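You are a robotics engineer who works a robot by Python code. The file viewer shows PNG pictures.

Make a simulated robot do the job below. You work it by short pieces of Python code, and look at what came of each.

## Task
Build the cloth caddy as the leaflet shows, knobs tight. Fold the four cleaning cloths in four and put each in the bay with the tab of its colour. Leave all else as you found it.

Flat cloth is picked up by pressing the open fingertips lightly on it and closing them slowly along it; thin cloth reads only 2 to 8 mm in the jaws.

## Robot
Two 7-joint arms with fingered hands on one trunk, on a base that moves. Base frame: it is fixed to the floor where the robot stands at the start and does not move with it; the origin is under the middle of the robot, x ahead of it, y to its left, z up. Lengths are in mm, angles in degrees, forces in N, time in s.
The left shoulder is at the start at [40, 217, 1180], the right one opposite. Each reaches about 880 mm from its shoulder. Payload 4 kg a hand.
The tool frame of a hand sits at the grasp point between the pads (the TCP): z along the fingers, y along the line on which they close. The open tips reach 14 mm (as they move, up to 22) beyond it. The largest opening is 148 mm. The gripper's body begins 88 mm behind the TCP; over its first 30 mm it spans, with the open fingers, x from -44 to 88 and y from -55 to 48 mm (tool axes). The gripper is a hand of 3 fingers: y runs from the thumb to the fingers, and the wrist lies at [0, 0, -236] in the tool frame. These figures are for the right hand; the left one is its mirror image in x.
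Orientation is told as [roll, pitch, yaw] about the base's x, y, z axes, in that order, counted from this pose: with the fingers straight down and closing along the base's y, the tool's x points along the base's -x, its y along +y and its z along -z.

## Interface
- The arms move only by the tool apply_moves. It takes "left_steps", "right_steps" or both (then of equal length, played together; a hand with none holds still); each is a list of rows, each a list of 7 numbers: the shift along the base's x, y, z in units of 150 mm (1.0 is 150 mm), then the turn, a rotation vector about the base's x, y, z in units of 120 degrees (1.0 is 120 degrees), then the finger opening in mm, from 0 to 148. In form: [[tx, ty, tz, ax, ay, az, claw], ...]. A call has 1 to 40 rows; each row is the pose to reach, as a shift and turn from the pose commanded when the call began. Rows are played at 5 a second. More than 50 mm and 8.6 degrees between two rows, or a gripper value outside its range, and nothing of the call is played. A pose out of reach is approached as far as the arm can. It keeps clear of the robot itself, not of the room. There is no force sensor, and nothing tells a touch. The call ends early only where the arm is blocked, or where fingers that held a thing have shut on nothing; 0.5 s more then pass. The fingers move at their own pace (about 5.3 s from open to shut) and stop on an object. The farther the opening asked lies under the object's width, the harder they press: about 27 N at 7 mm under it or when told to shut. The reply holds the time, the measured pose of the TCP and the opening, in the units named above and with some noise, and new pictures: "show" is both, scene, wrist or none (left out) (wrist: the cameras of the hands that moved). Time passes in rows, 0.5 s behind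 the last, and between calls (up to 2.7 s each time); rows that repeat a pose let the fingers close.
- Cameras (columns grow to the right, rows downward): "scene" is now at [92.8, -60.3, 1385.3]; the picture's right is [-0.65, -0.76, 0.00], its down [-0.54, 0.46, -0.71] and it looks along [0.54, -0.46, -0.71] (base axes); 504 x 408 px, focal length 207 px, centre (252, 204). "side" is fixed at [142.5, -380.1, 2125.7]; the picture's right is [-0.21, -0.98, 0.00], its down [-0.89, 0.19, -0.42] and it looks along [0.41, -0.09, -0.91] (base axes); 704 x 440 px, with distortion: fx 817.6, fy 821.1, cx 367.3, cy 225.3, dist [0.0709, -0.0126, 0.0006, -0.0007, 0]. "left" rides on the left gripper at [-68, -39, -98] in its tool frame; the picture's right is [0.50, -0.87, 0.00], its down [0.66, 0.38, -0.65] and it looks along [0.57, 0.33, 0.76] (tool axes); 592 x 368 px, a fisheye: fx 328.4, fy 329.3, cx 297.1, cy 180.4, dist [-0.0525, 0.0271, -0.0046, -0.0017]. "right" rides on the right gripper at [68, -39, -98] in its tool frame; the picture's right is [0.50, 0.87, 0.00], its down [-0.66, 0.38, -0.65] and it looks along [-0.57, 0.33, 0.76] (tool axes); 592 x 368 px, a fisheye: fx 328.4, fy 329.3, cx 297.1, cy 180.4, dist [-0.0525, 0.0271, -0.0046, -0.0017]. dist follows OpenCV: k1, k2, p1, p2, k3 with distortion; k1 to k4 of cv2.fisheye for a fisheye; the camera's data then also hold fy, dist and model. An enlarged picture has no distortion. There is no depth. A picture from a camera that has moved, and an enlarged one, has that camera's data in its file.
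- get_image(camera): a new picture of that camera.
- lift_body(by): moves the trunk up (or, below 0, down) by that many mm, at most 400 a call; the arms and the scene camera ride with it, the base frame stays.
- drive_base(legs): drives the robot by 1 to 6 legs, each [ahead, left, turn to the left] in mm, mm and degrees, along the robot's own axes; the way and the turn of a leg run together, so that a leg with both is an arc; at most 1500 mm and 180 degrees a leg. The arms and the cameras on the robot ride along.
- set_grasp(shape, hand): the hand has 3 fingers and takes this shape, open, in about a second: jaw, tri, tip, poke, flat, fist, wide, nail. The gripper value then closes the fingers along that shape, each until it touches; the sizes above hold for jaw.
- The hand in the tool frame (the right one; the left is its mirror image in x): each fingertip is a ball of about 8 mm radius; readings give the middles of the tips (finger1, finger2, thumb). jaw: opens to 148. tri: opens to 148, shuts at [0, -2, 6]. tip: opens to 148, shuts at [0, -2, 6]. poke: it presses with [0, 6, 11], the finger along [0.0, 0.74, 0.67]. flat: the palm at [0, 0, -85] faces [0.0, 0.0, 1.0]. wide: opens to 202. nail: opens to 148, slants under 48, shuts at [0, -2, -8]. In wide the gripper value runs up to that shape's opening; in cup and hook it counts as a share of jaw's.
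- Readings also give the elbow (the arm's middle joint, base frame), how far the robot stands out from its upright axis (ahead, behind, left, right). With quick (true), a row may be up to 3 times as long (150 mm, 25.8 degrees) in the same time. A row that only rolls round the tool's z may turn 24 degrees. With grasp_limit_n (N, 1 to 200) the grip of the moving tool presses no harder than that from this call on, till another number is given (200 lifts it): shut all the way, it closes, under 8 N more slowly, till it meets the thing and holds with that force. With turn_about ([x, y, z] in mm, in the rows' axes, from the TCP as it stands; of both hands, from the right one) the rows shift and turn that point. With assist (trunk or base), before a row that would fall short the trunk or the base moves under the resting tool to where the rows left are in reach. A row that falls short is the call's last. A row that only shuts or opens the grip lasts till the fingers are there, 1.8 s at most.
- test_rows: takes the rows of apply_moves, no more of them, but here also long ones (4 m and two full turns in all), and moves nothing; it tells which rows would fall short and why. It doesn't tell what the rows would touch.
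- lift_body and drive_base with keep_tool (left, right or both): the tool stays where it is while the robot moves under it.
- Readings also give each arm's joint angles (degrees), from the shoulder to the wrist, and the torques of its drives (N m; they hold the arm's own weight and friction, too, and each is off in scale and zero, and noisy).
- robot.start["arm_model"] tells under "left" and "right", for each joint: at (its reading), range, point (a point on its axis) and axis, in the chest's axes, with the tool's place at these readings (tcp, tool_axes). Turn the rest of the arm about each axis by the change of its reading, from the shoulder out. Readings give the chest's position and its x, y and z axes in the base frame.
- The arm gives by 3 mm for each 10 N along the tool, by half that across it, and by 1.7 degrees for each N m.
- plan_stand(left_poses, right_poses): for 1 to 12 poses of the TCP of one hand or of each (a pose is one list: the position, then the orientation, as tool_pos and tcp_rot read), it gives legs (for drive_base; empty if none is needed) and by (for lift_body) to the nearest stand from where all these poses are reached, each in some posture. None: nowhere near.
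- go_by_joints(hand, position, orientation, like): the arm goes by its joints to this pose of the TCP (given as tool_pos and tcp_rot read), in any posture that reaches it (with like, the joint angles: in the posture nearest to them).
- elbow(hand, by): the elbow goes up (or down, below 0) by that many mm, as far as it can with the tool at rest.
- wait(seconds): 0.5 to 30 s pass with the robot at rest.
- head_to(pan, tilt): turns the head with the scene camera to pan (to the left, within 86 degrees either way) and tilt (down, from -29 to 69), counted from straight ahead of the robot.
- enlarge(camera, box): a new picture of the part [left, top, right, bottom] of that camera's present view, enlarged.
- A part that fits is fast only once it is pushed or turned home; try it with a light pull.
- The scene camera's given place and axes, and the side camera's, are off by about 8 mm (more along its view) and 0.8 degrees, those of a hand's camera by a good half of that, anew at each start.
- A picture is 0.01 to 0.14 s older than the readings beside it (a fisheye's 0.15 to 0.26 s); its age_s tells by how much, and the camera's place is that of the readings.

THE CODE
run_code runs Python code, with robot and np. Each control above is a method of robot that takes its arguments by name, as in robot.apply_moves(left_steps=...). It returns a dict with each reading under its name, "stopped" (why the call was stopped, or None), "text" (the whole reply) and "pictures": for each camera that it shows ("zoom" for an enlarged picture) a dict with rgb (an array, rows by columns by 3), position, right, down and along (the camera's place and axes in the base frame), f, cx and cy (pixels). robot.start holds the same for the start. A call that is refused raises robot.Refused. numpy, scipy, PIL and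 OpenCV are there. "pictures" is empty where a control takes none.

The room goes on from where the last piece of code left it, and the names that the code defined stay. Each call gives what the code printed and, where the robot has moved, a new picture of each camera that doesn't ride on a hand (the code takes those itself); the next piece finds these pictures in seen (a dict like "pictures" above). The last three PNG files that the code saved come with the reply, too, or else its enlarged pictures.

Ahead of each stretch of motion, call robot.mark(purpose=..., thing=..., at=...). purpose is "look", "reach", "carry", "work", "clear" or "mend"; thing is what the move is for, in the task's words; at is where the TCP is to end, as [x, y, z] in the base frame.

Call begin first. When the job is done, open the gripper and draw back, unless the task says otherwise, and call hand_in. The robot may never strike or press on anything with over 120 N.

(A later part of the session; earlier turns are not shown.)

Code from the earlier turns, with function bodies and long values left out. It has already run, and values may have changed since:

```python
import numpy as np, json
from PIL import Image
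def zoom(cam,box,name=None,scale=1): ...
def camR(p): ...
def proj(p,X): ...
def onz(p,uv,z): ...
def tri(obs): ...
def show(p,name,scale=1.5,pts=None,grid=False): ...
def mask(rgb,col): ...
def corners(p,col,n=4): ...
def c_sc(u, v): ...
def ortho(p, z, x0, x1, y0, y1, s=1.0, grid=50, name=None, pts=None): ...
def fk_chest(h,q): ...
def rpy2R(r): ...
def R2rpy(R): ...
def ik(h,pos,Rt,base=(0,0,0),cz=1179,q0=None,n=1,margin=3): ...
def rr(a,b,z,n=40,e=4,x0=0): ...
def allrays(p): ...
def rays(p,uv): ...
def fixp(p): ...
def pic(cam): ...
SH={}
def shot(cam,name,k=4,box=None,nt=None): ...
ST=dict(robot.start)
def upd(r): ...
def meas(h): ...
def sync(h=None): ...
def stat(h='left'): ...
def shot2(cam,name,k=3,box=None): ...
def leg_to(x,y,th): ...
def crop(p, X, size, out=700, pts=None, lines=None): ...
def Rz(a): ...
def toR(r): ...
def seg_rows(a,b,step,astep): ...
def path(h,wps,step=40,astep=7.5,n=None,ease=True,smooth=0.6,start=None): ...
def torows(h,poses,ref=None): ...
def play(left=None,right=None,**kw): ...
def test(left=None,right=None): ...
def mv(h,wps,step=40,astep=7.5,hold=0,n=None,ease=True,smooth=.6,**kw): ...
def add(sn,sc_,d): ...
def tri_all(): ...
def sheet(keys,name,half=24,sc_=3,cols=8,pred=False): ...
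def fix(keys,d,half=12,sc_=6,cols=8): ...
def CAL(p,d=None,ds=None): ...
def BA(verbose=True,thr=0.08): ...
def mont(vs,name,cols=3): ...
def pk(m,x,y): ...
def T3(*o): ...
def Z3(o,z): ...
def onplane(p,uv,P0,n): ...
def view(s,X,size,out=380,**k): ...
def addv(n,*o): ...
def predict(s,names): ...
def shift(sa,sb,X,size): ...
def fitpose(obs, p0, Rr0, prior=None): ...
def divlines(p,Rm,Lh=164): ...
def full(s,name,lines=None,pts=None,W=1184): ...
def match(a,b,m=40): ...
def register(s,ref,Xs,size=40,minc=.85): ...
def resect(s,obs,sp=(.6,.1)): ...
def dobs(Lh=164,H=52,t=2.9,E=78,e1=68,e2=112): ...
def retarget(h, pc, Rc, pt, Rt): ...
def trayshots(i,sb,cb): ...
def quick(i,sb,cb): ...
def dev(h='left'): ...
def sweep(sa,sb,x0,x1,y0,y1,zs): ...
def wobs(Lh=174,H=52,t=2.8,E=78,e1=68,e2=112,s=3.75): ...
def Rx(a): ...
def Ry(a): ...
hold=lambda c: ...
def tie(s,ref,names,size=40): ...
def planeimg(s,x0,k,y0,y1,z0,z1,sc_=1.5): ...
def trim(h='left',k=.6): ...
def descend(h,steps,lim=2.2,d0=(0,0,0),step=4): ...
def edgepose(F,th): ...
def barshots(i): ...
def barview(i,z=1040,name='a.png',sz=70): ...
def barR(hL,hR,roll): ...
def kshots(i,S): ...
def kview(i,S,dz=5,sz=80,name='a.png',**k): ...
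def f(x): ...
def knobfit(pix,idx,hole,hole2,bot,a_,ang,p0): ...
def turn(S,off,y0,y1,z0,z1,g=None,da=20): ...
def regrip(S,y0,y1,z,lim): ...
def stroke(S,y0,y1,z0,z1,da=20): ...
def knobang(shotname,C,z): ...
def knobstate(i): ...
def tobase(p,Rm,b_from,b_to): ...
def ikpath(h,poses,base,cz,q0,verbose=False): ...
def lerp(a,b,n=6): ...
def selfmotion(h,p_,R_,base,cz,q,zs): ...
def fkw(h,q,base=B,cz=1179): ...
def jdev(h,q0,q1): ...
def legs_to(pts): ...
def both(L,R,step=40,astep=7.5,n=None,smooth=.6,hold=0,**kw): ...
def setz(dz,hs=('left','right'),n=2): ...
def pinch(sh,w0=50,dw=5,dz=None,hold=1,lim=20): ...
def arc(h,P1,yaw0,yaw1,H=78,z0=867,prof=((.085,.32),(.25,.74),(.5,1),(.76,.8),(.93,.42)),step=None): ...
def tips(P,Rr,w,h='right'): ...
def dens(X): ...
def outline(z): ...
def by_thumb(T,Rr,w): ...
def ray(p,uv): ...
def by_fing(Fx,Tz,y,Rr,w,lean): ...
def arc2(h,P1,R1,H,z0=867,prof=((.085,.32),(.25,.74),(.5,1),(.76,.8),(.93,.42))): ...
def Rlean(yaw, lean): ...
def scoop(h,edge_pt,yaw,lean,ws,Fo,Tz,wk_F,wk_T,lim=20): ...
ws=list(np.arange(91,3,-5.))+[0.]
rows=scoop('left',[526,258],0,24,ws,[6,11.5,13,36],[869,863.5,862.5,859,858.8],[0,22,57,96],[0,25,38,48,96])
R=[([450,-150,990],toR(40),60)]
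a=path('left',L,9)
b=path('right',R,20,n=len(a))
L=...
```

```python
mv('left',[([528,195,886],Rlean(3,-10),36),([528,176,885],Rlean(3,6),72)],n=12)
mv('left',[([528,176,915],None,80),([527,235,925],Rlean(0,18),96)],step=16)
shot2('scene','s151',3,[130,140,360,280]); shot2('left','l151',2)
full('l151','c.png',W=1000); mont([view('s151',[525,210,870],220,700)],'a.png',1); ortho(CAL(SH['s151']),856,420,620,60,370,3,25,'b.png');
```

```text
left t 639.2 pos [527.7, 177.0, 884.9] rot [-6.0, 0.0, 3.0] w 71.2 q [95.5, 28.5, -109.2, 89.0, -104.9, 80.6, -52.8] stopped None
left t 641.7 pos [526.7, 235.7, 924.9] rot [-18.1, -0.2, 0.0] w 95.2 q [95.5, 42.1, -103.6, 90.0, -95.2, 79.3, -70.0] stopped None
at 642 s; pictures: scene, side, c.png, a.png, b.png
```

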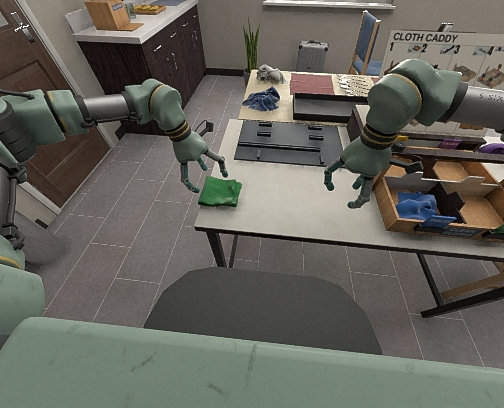

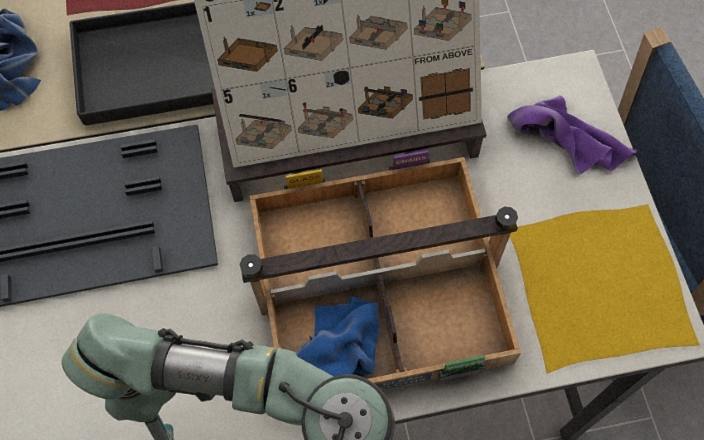

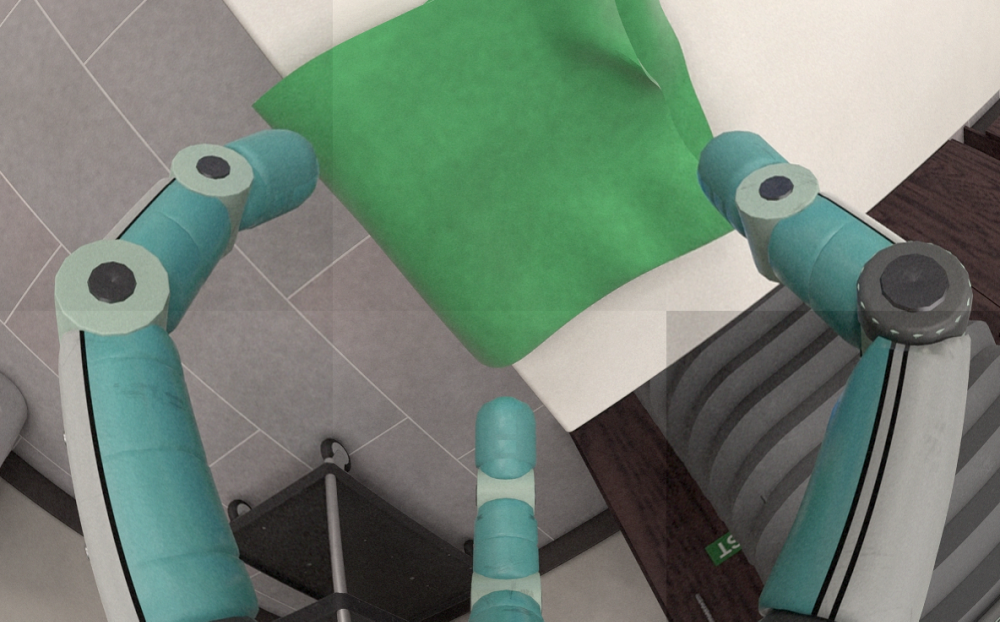

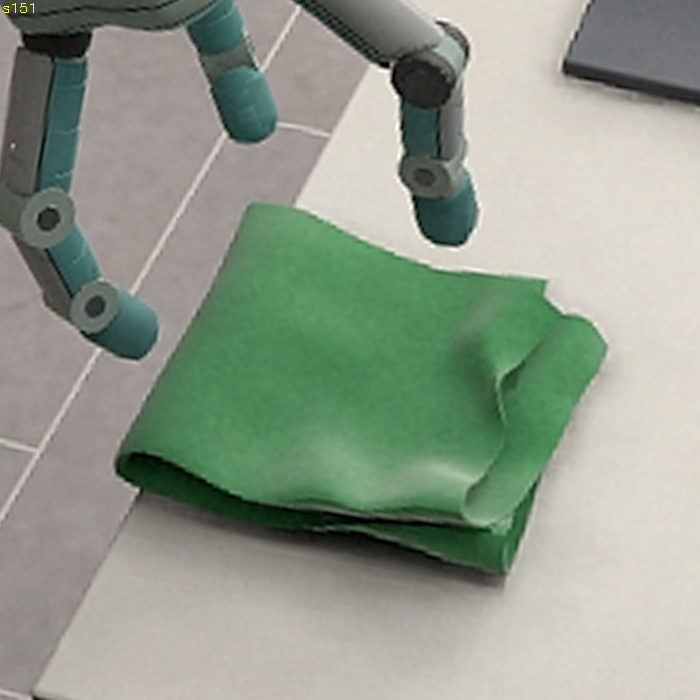

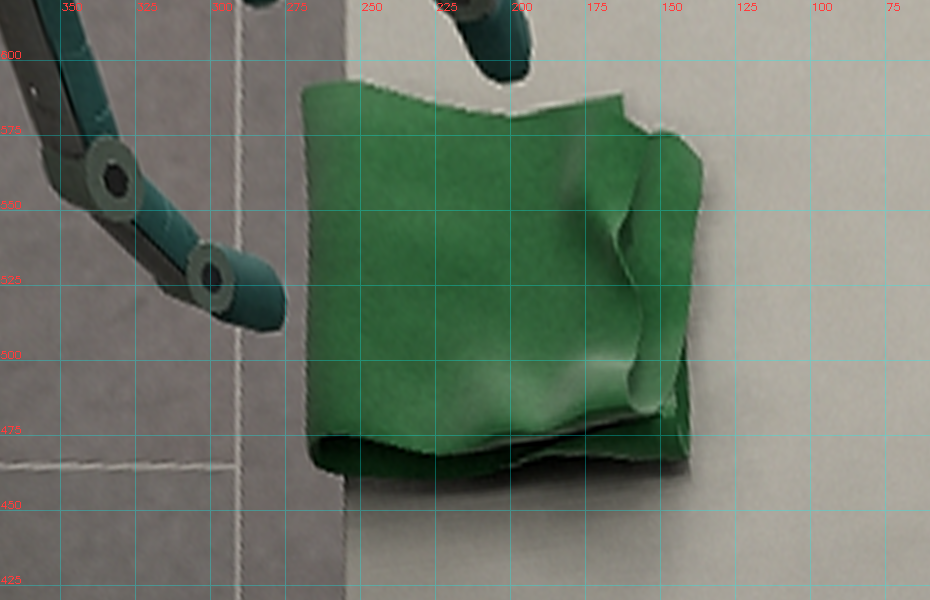

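```python
R3=Rlean(0,42); P0=by_thumb([524,235,862],R3,72); print(P0,tips(P0,R3,72).round())
w=[(P0+[0,0,52],R3,72),(P0+[0,0,8],None,None,12),(P0,None,None,4)]
test(path('left',w,16),None)
robot.mark(purpose='reach',thing='green cloth: the spine of the folded cloth',at=[float(v) for v in P0.round()])
mv('left',w,step=16,astep=6); dev('left')
shot2('scene','s152',3,[130,140,360,280]); shot2('left','l152',2)
full('l152','c.png',W=1000); mont([view('s152',[525,240,860],200,700)],'a.png',1)
```

```text
[524.   271.71 837.02] [[486. 284. 818.]
 [562. 284. 818.]
 [524. 235. 862.]]
test: every row is in reach
left fingertips at the last pose, as now bent (base frame): [[572.0, 289.0, 814.0], [476.0, 289.0, 814.0], [524.0, 226.0, 870.0]]
left t 644.6 pos [524.2, 271.8, 837.4] rot [-42.3, 0.0, 0.2] w 71.5 q [73.7, 49.2, -93.1, 74.9, -71.2, 69.6, -102.0] stopped None
dev [0.2 0.1 0.4] [-0.3 -0.   0.2] tq [15.42, 2.66, 6.2, 0.35, 0.31, 0.04, -0.02]
at 645 s; pictures: scene, side, c.png, a.png
```

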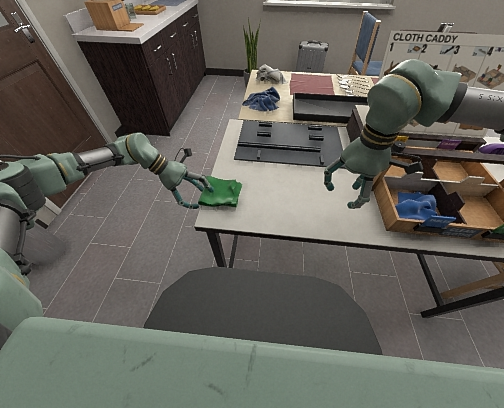

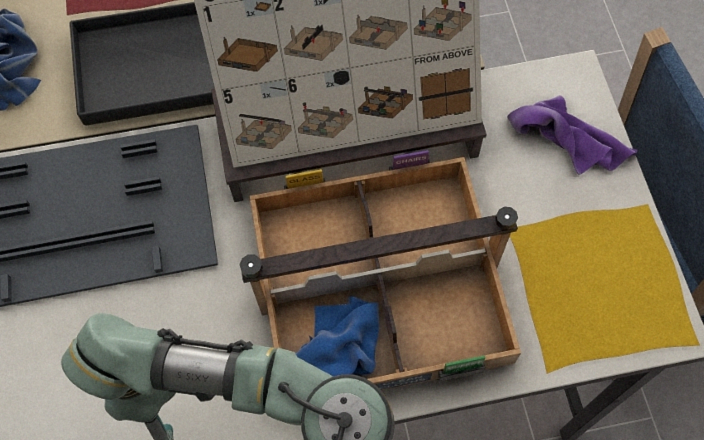

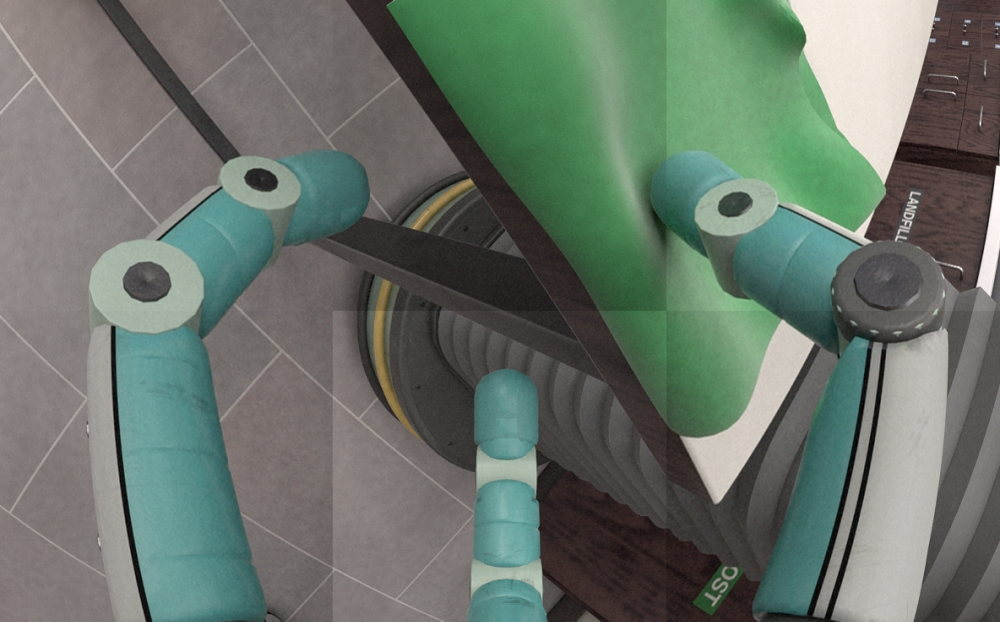

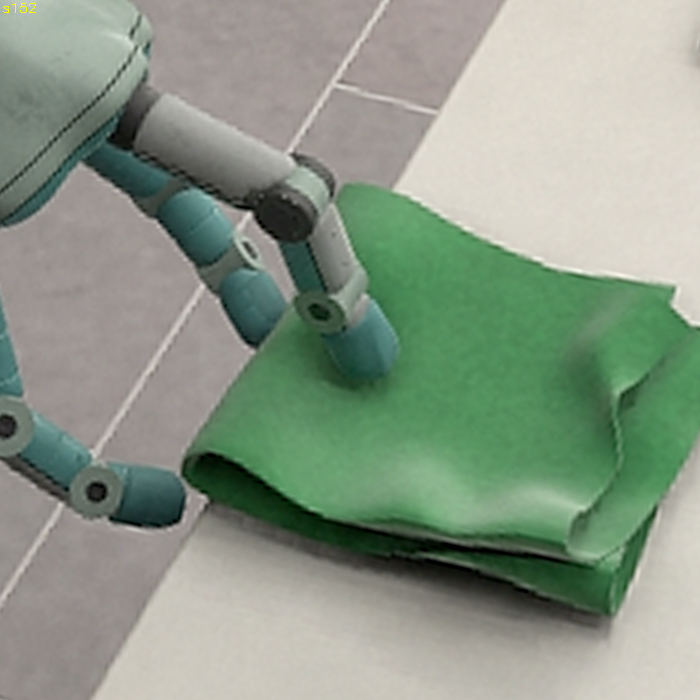

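```python
ws=list(np.arange(68,2,-4.))+[0.]
rows=scoop('left',[524,258],0,42,ws,[7,13,26],[871,861,861],[0,20,72],[0,20,72])
robot.mark(purpose='work',thing='green cloth: pinch its spine',at=[float(v) for v in rows[-1][0].round()])
play(left=rows,grasp_limit_n=20); stat('left'); dev('left'); print(ST['left_fingertips'])
shot2('scene','s153',3,[130,140,360,280]); shot2('left','l153',2)
full('l153','c.png',W=1000); mont([view('s153',[525,230,860],200,700)],'a.png',1); ortho(CAL(SH['s153']),856,420,620,60,370,3,25,'b.png');
```

```text
left t 648.7 pos [523.8, 266.6, 870.5] rot [-42.3, 0.0, 0.2] w 17.2 q [77.1, 50.5, -92.9, 78.6, -72.5, 71.0, -98.1] stopped None
dev [-0.2  0.6  0.4] [-0.3 -0.   0.2] tq [15.89, 2.36, 6.19, 0.03, 0.41, 0.17, 0.05]
[[-5.1, 2.9, 0.7], [5.2, 3.9, 1.4], [0.0, -13.8, 2.6]]
at 649 s; pictures: scene, side, c.png, a.png, b.png
```

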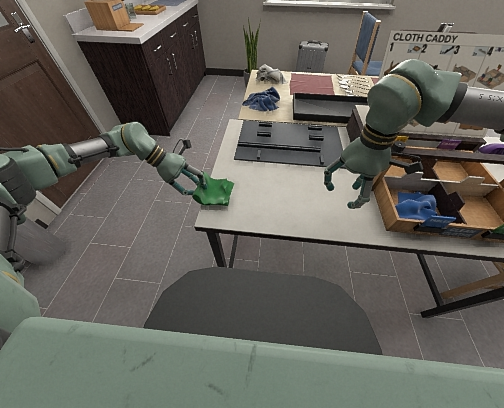

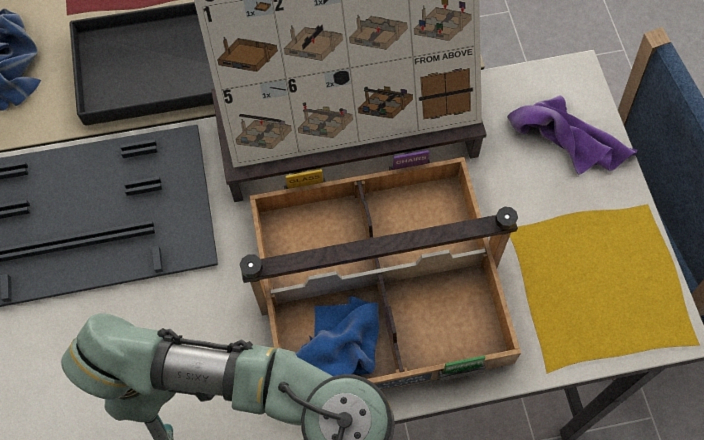

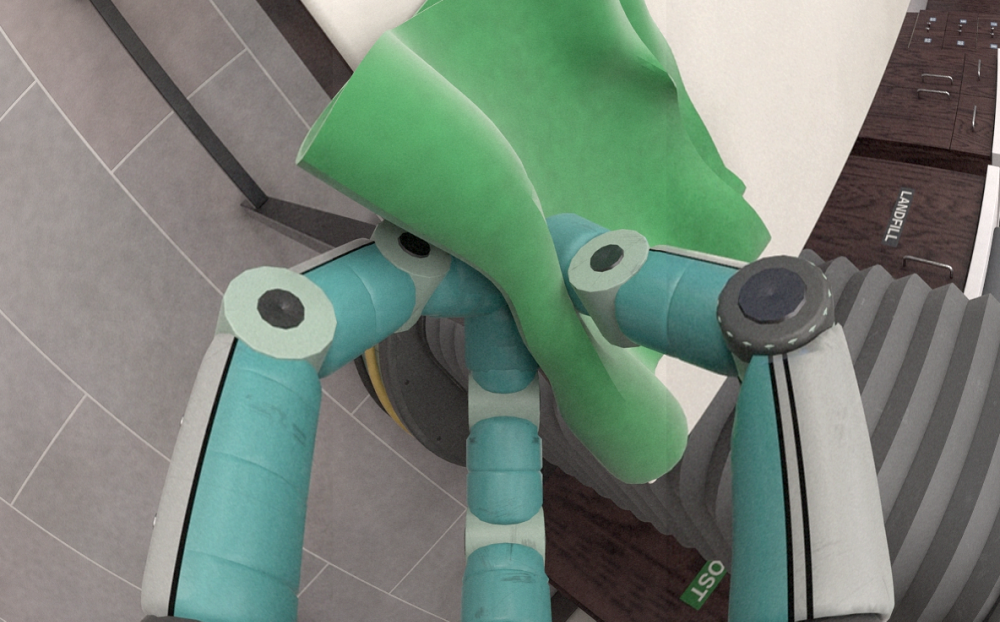

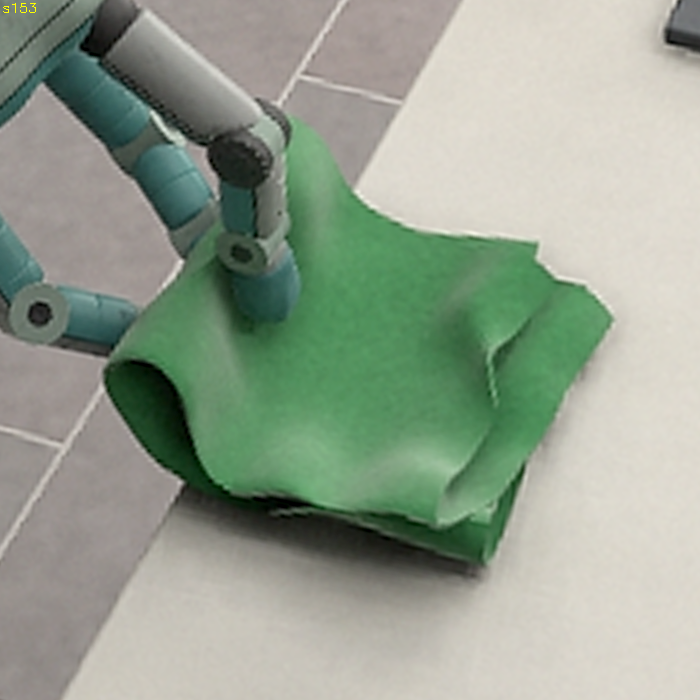

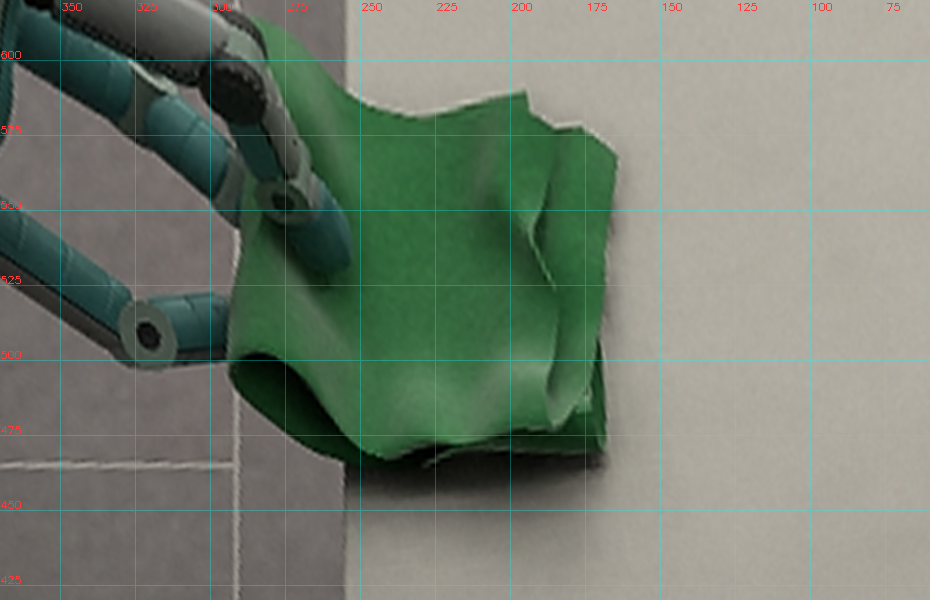

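```python
L=[([523,262,905],Rlean(0,36),None,10),([520,245,975],Rlean(8,22),None,14),([510,205,1040],Rlean(90,12),None,16),([500,165,1062],Rlean(180,14),None,16)]
R=[([425,-225,1005],toR(60),60)]
a=path('left',L,16,7); b=path('right',R,20,n=len(a)); print(len(a)); test(a,b)
robot.mark(purpose='carry',thing='green cloth to the bay with the green tab',at=[522,-606,884])
play(left=a,right=b); stat('left'); stat('right'); print(ST['left_elbow'],ST['right_elbow'])
shot2('scene','s154',3,[130,90,360,280])
mont([view('s154',[500,165,1010],260,700)],'a.png',1)
r=upd(robot.head_to(pan=-80,tilt=55)); sync()
```

```text
36
test: every row is in reach
left fingertips at the last pose, as now bent (base frame): [[495.0, 162.0, 1060.0], [505.0, 161.0, 1060.0], [500.0, 178.0, 1062.0]]
right fingertips at the last pose, as now bent (base frame): [[392.0, -244.0, 999.0], [425.0, -188.0, 999.0], [458.0, -244.0, 999.0]]
left t 657.4 pos [499.9, 164.7, 1062.3] rot [-14.0, 0.1, 180.0] w 16.8 q [111.6, 18.4, -101.9, 87.9, -117.9, 122.6, 113.2] stopped None
right t 657.4 pos [425.2, -224.9, 1005.0] rot [0.0, 0.0, 60.0] w 58.2 q [108.5, 54.6, -101.8, 115.8, -113.4, 107.1, 56.6] stopped None
[355.0, 351.0, 1302.0] [257.0, -452.0, 1246.0]
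at 659 s; pictures: scene, side, a.png
```

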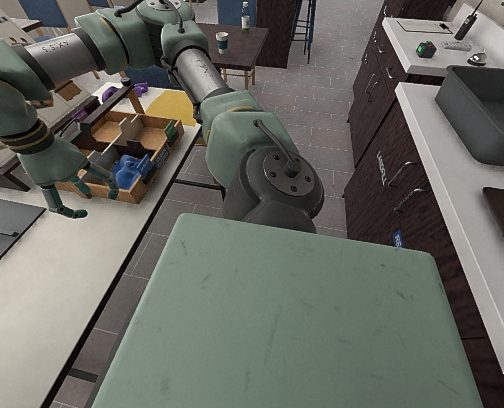

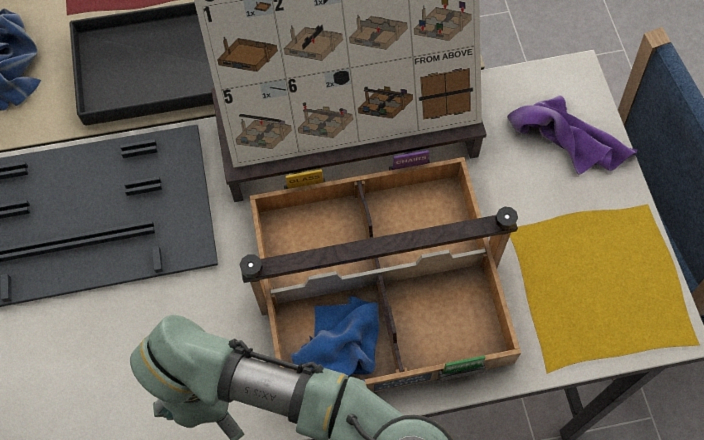

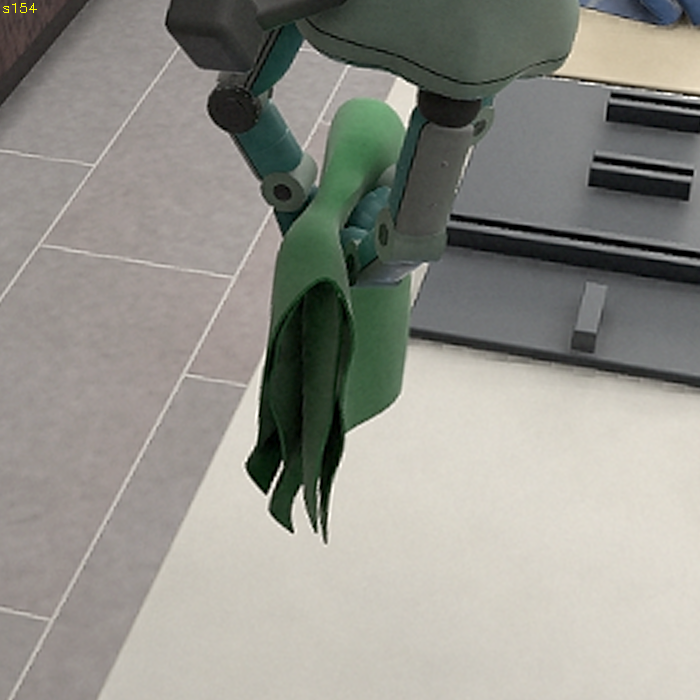

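```python
shot2('scene','s155',3); full('s155','a.png',W=1260)
ortho(CAL(SH['s155']),0,-700,700,-2200,0,0.6,100,'b.png');
print(ST['stands out'])
```

```text
[570.0, 280.0, 370.0, 570.0]
at 659 s; pictures: a.png, b.png
```

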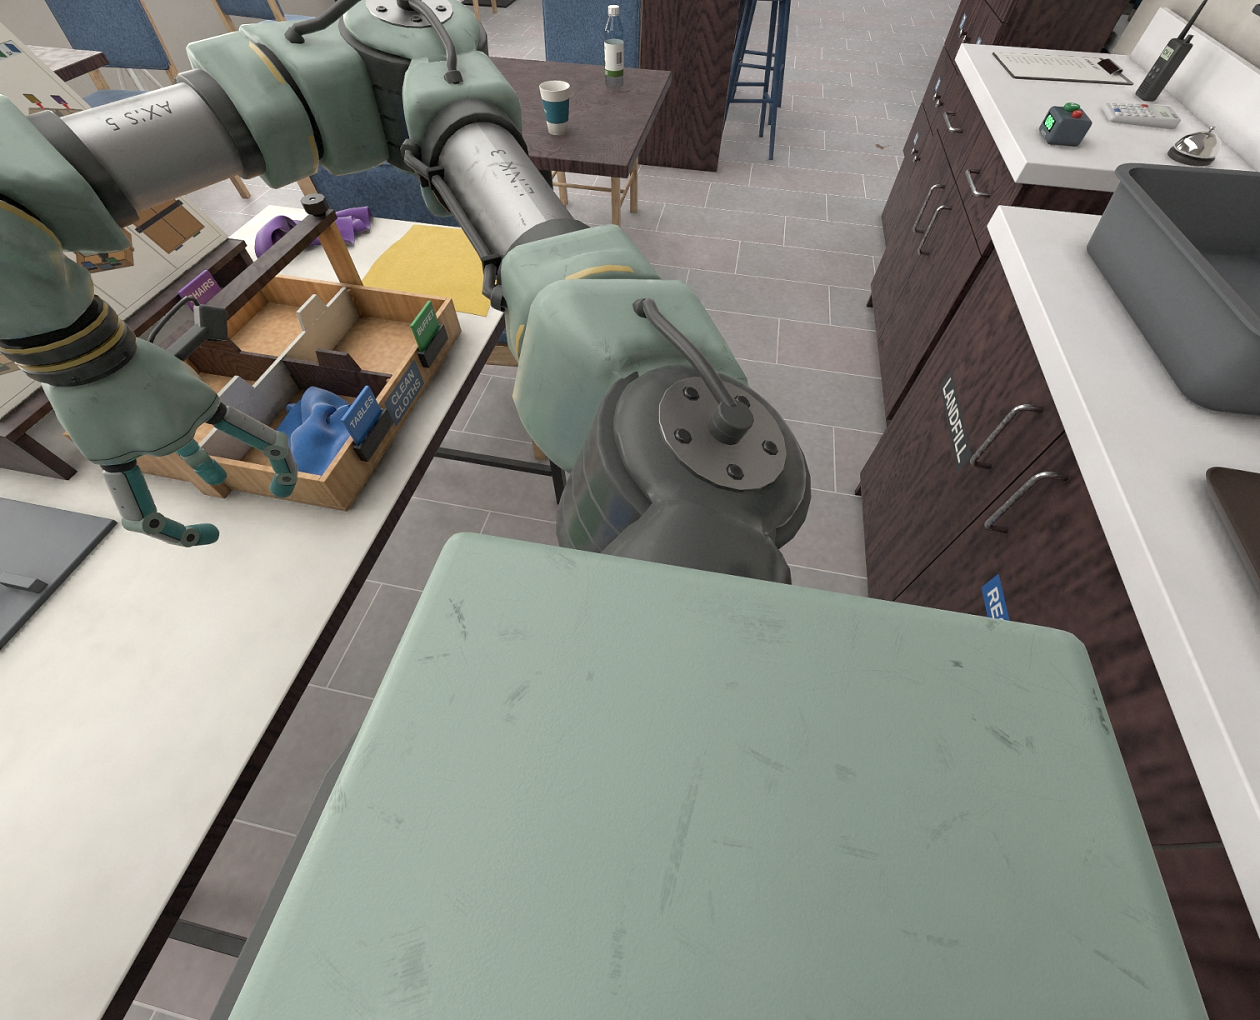

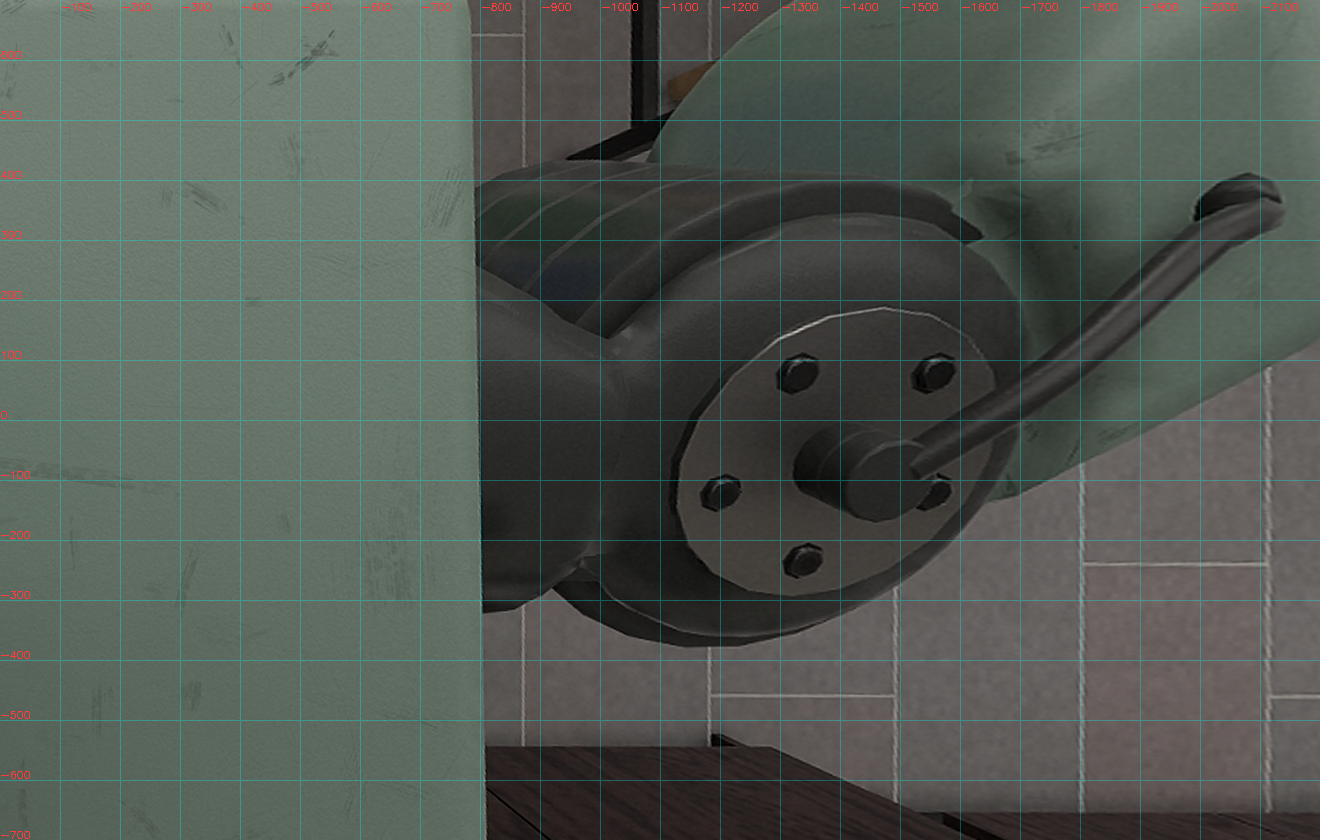

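```python
legs=legs_to([(-5,-650,0.5)])
r=upd(robot.drive_base(legs=legs)); print(r['stopped'],ST['robot x, y, heading']); 
r=upd(robot.head_to(pan=0,tilt=48)); sync(); B=Bn=tuple(ST['robot x, y, heading']); stat('left'); stat('right')
shot2('scene','s156',3,[130,100,420,290]); shot2('side','d156',3); shot2('left','l156',2); shot2('right','r156',2)
a=ortho(CAL(SH['s156']),911,400,820,-720,-260,1.9,50); b=ortho(CAL(SH['d156']),911,400,820,-720,-260,1.9,50)
Image.fromarray(np.hstack([a,b])).save('b.png')
a=ortho(CAL(SH['l156']),911,400,700,-720,-420,2.8,25); b=ortho(CAL(SH['r156']),911,400,700,-900,-600,2.8,25)
Image.fromarray(np.hstack([a,b])).save('a.png')
```

```text
[[-15.0, 42.0], [-12.0, -96.0], [-10.0, -235.0], [-8.0, -373.0], [-6.0, -512.0], [-5.0, -650.0]]
None [-11.0, -660.3, 0.0]
left t 666.2 pos [506.6, -544.7, 1062.1] rot [-14.0, 0.1, 179.1] w 16.8 q [111.5, 18.4, -101.9, 88.0, -117.9, 122.6, 113.2] stopped None
right t 666.2 pos [425.6, -933.3, 1004.9] rot [0.0, -0.1, 59.1] w 58.2 q [108.5, 54.6, -101.8, 115.9, -113.4, 107.1, 56.6] stopped None
at 666 s; pictures: scene, side, b.png, a.png
```

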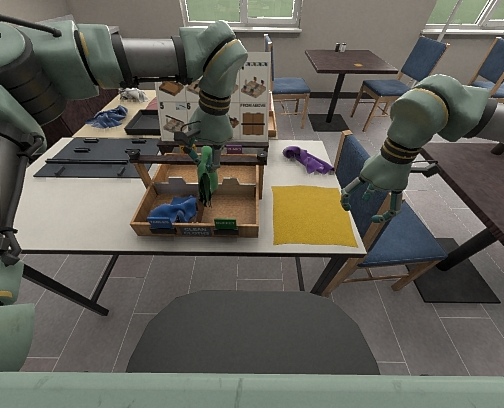

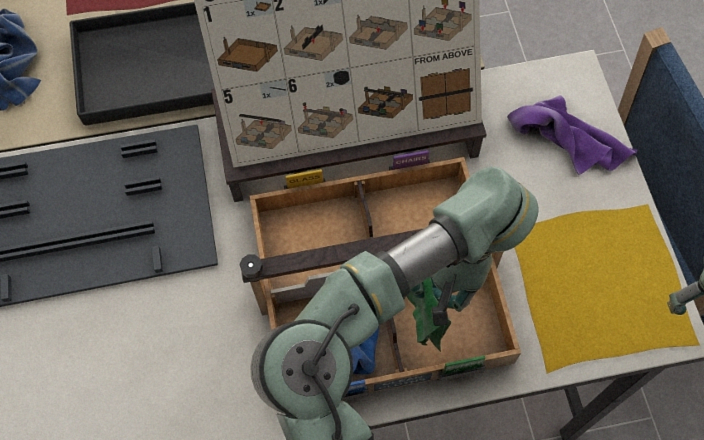

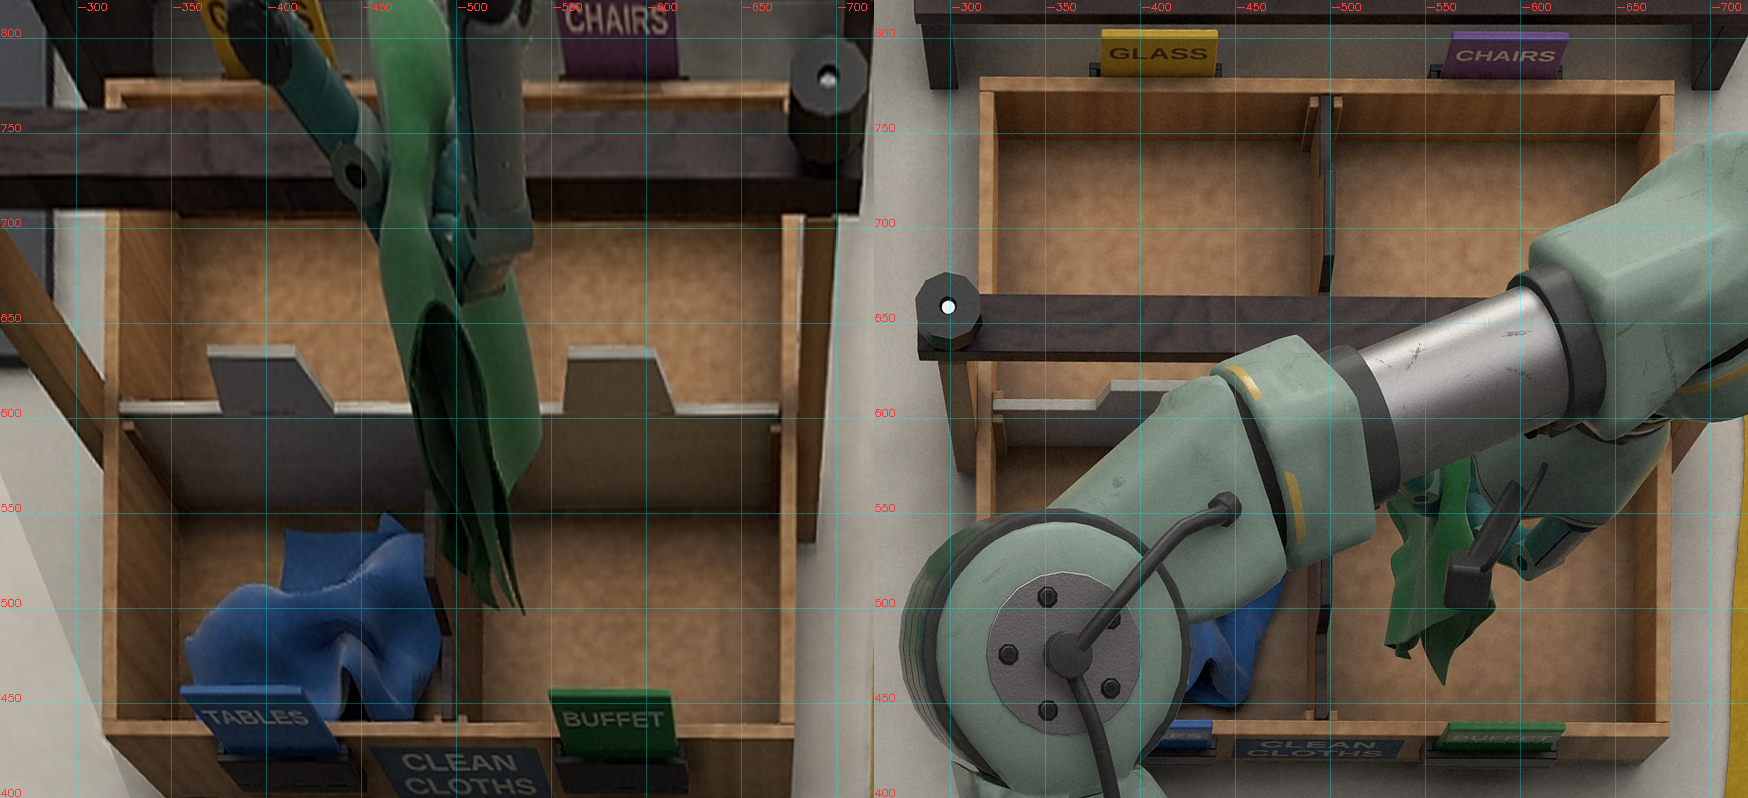

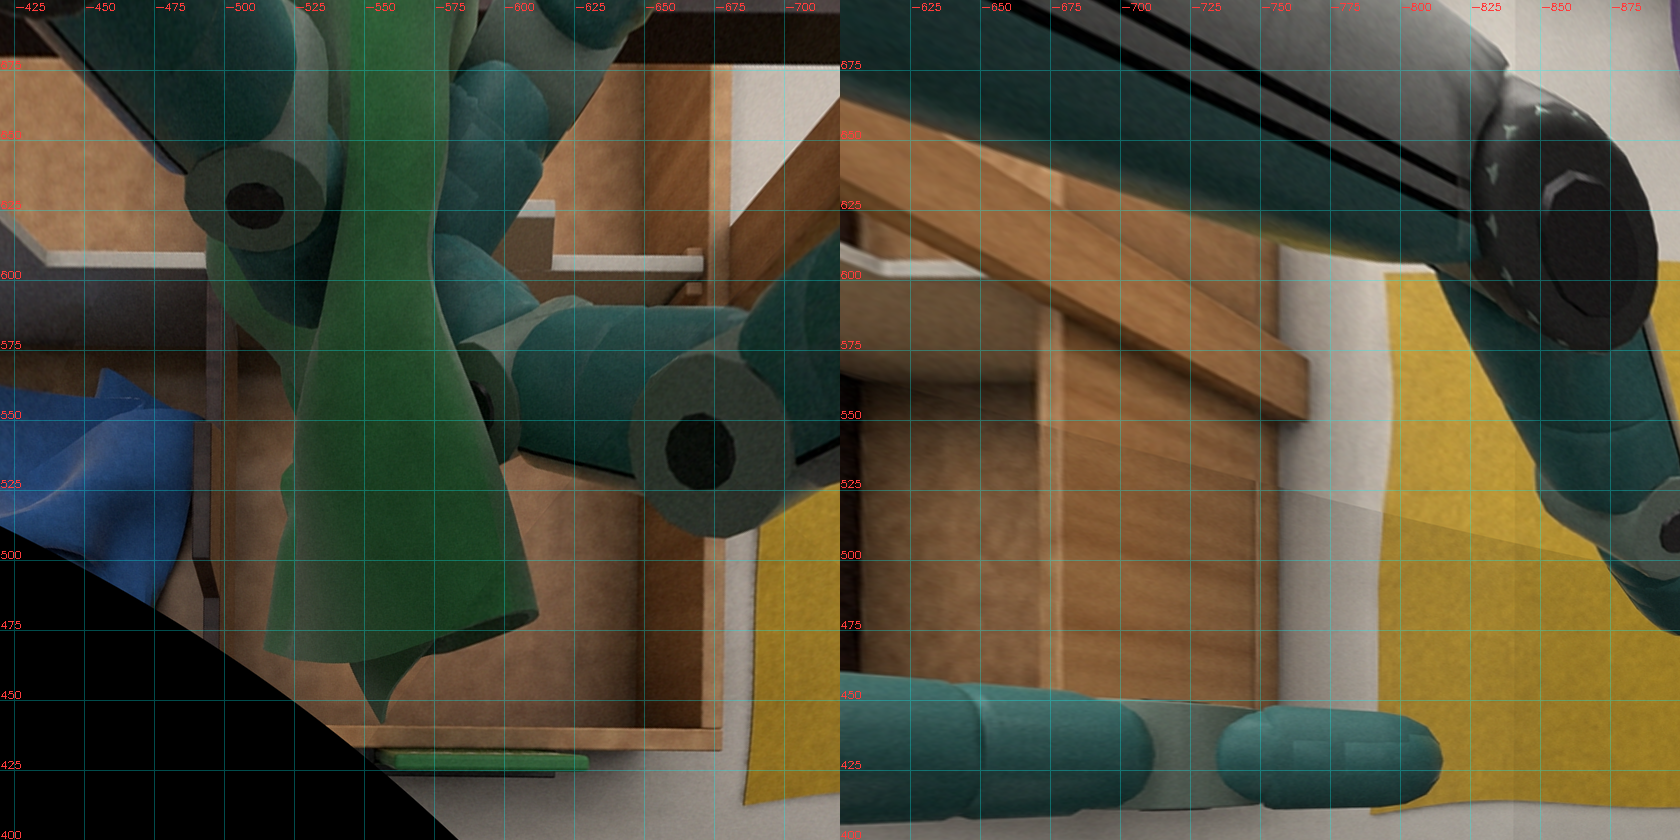

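```python
w=[([524,-526,1005],Rlean(180,16),None,14),([525,-529,968],Rlean(180,18),None,9),([525,-552,954],Rlean(180,20),None,8),([525,-585,923],None,None,8),([525,-605,887],None,None,8)]
test(path('left',w,14),None)
mv('left',w,step=14); dev('left')
shot2('scene','s157',3,[130,100,420,290]); shot2('side','d157',3); shot2('left','l157',2)
full('l157','c.png',W=1000); mont([view('s157',[522,-585,885],260,700),view('d157',[522,-585,885],260,700)],'a.png',2)
```

```text
test: every row is in reach
left fingertips at the last pose, as now bent (base frame): [[520.0, -608.0, 885.0], [531.0, -609.0, 885.0], [525.0, -593.0, 888.0]]
left t 671.7 pos [524.7, -605.2, 887.2] rot [-19.8, -0.1, 179.9] w 16.8 q [92.7, 4.6, -107.5, 75.3, -126.8, 113.0, 123.0] stopped None
dev [-0.3 -0.2  0.2] [-0.2  0.1 -0.1] tq [17.95, -0.56, 5.03, -1.41, -0.19, 0.03, -0.03]
at 672 s; pictures: scene, side, c.png, a.png
```

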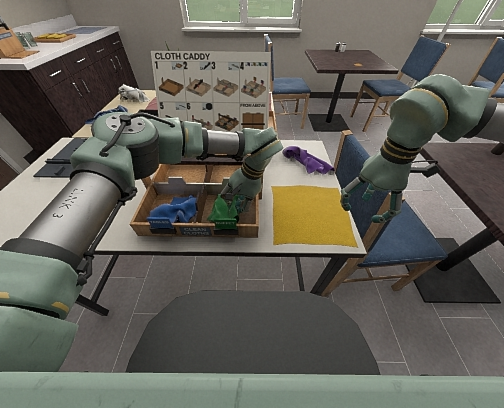

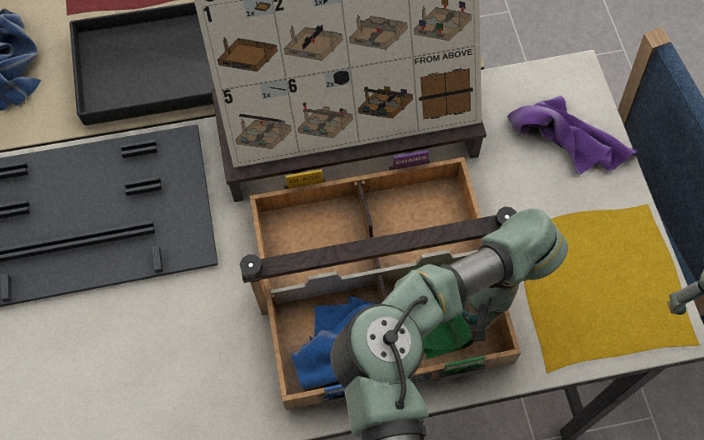

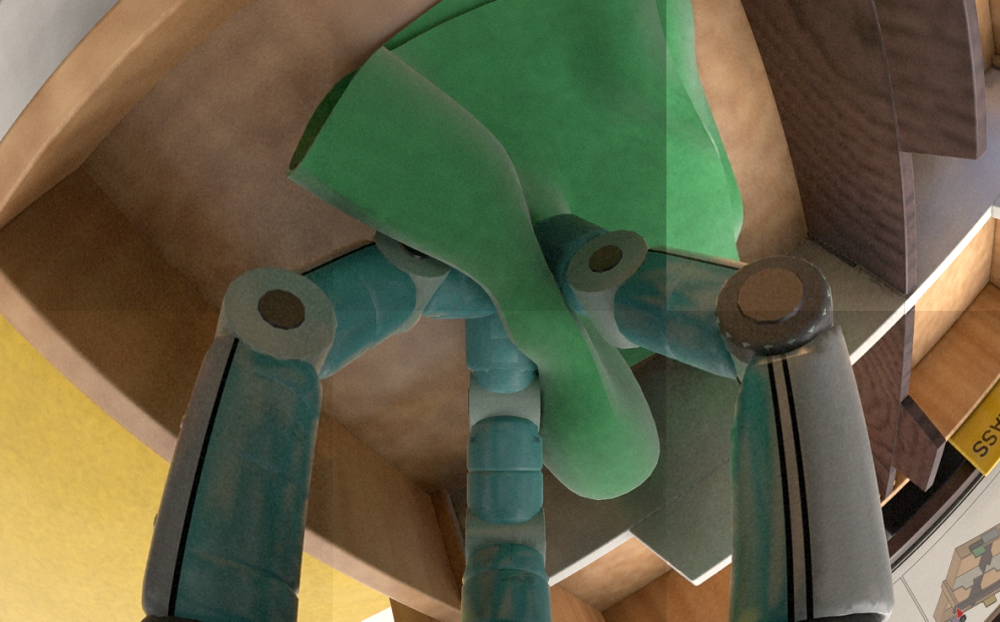

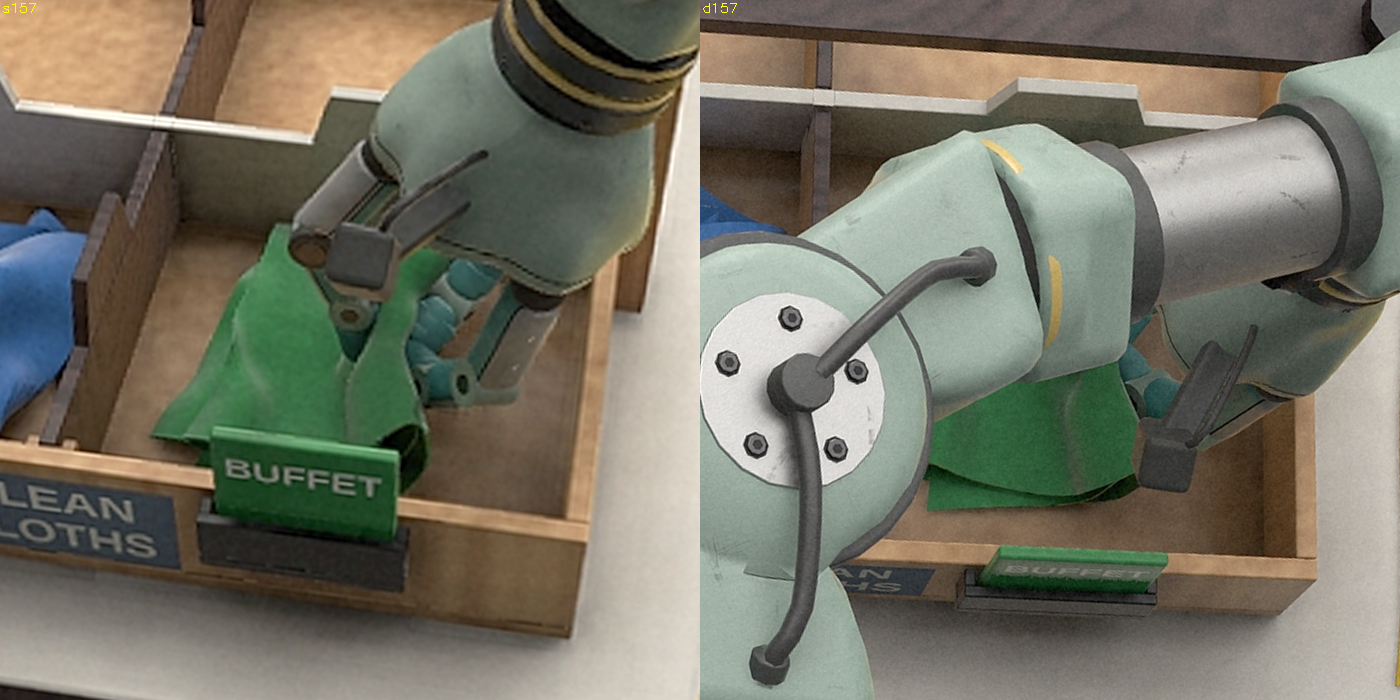

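```python
robot.mark(purpose='clear',thing='green cloth in its bay',at=[480,-620,1000])
mv('left',[([524,-610,884],Rlean(180,15),36),([522,-621,885],Rlean(180,6),66)],n=11); dev('left')
mv('left',[([520,-626,925],Rlean(180,2),66,9),([505,-630,975],None,None,14),([470,-660,1010],Rlean(165,0),None,18)],step=14)
shot2('scene','s158',3,[130,100,420,290]); shot2('side','d158',3); shot2('left','l158',2)
full('l158','c.png',W=1000); mont([view('s158',[522,-585,875],260,700),view('d158',[522,-585,875],260,700)],'a.png',2)
```

```text
left t 674.1 pos [521.5, -620.7, 884.9] rot [-6.3, 0.1, 179.9] w 65.0 q [88.8, 11.9, -98.5, 81.9, -125.5, 105.2, 127.1] stopped None
dev [-0.5  0.3 -0.1] [ 0.3 -0.1 -0.1] tq [18.23, 0.83, 6.35, 0.22, 0.11, 0.01, 0.08]
left t 677.3 pos [469.7, -660.1, 1009.6] rot [-0.2, 0.2, 165.0] w 65.0 q [100.0, 13.2, -90.8, 93.6, -116.6, 110.7, 119.6] stopped None
at 677 s; pictures: scene, side, c.png, a.png
```

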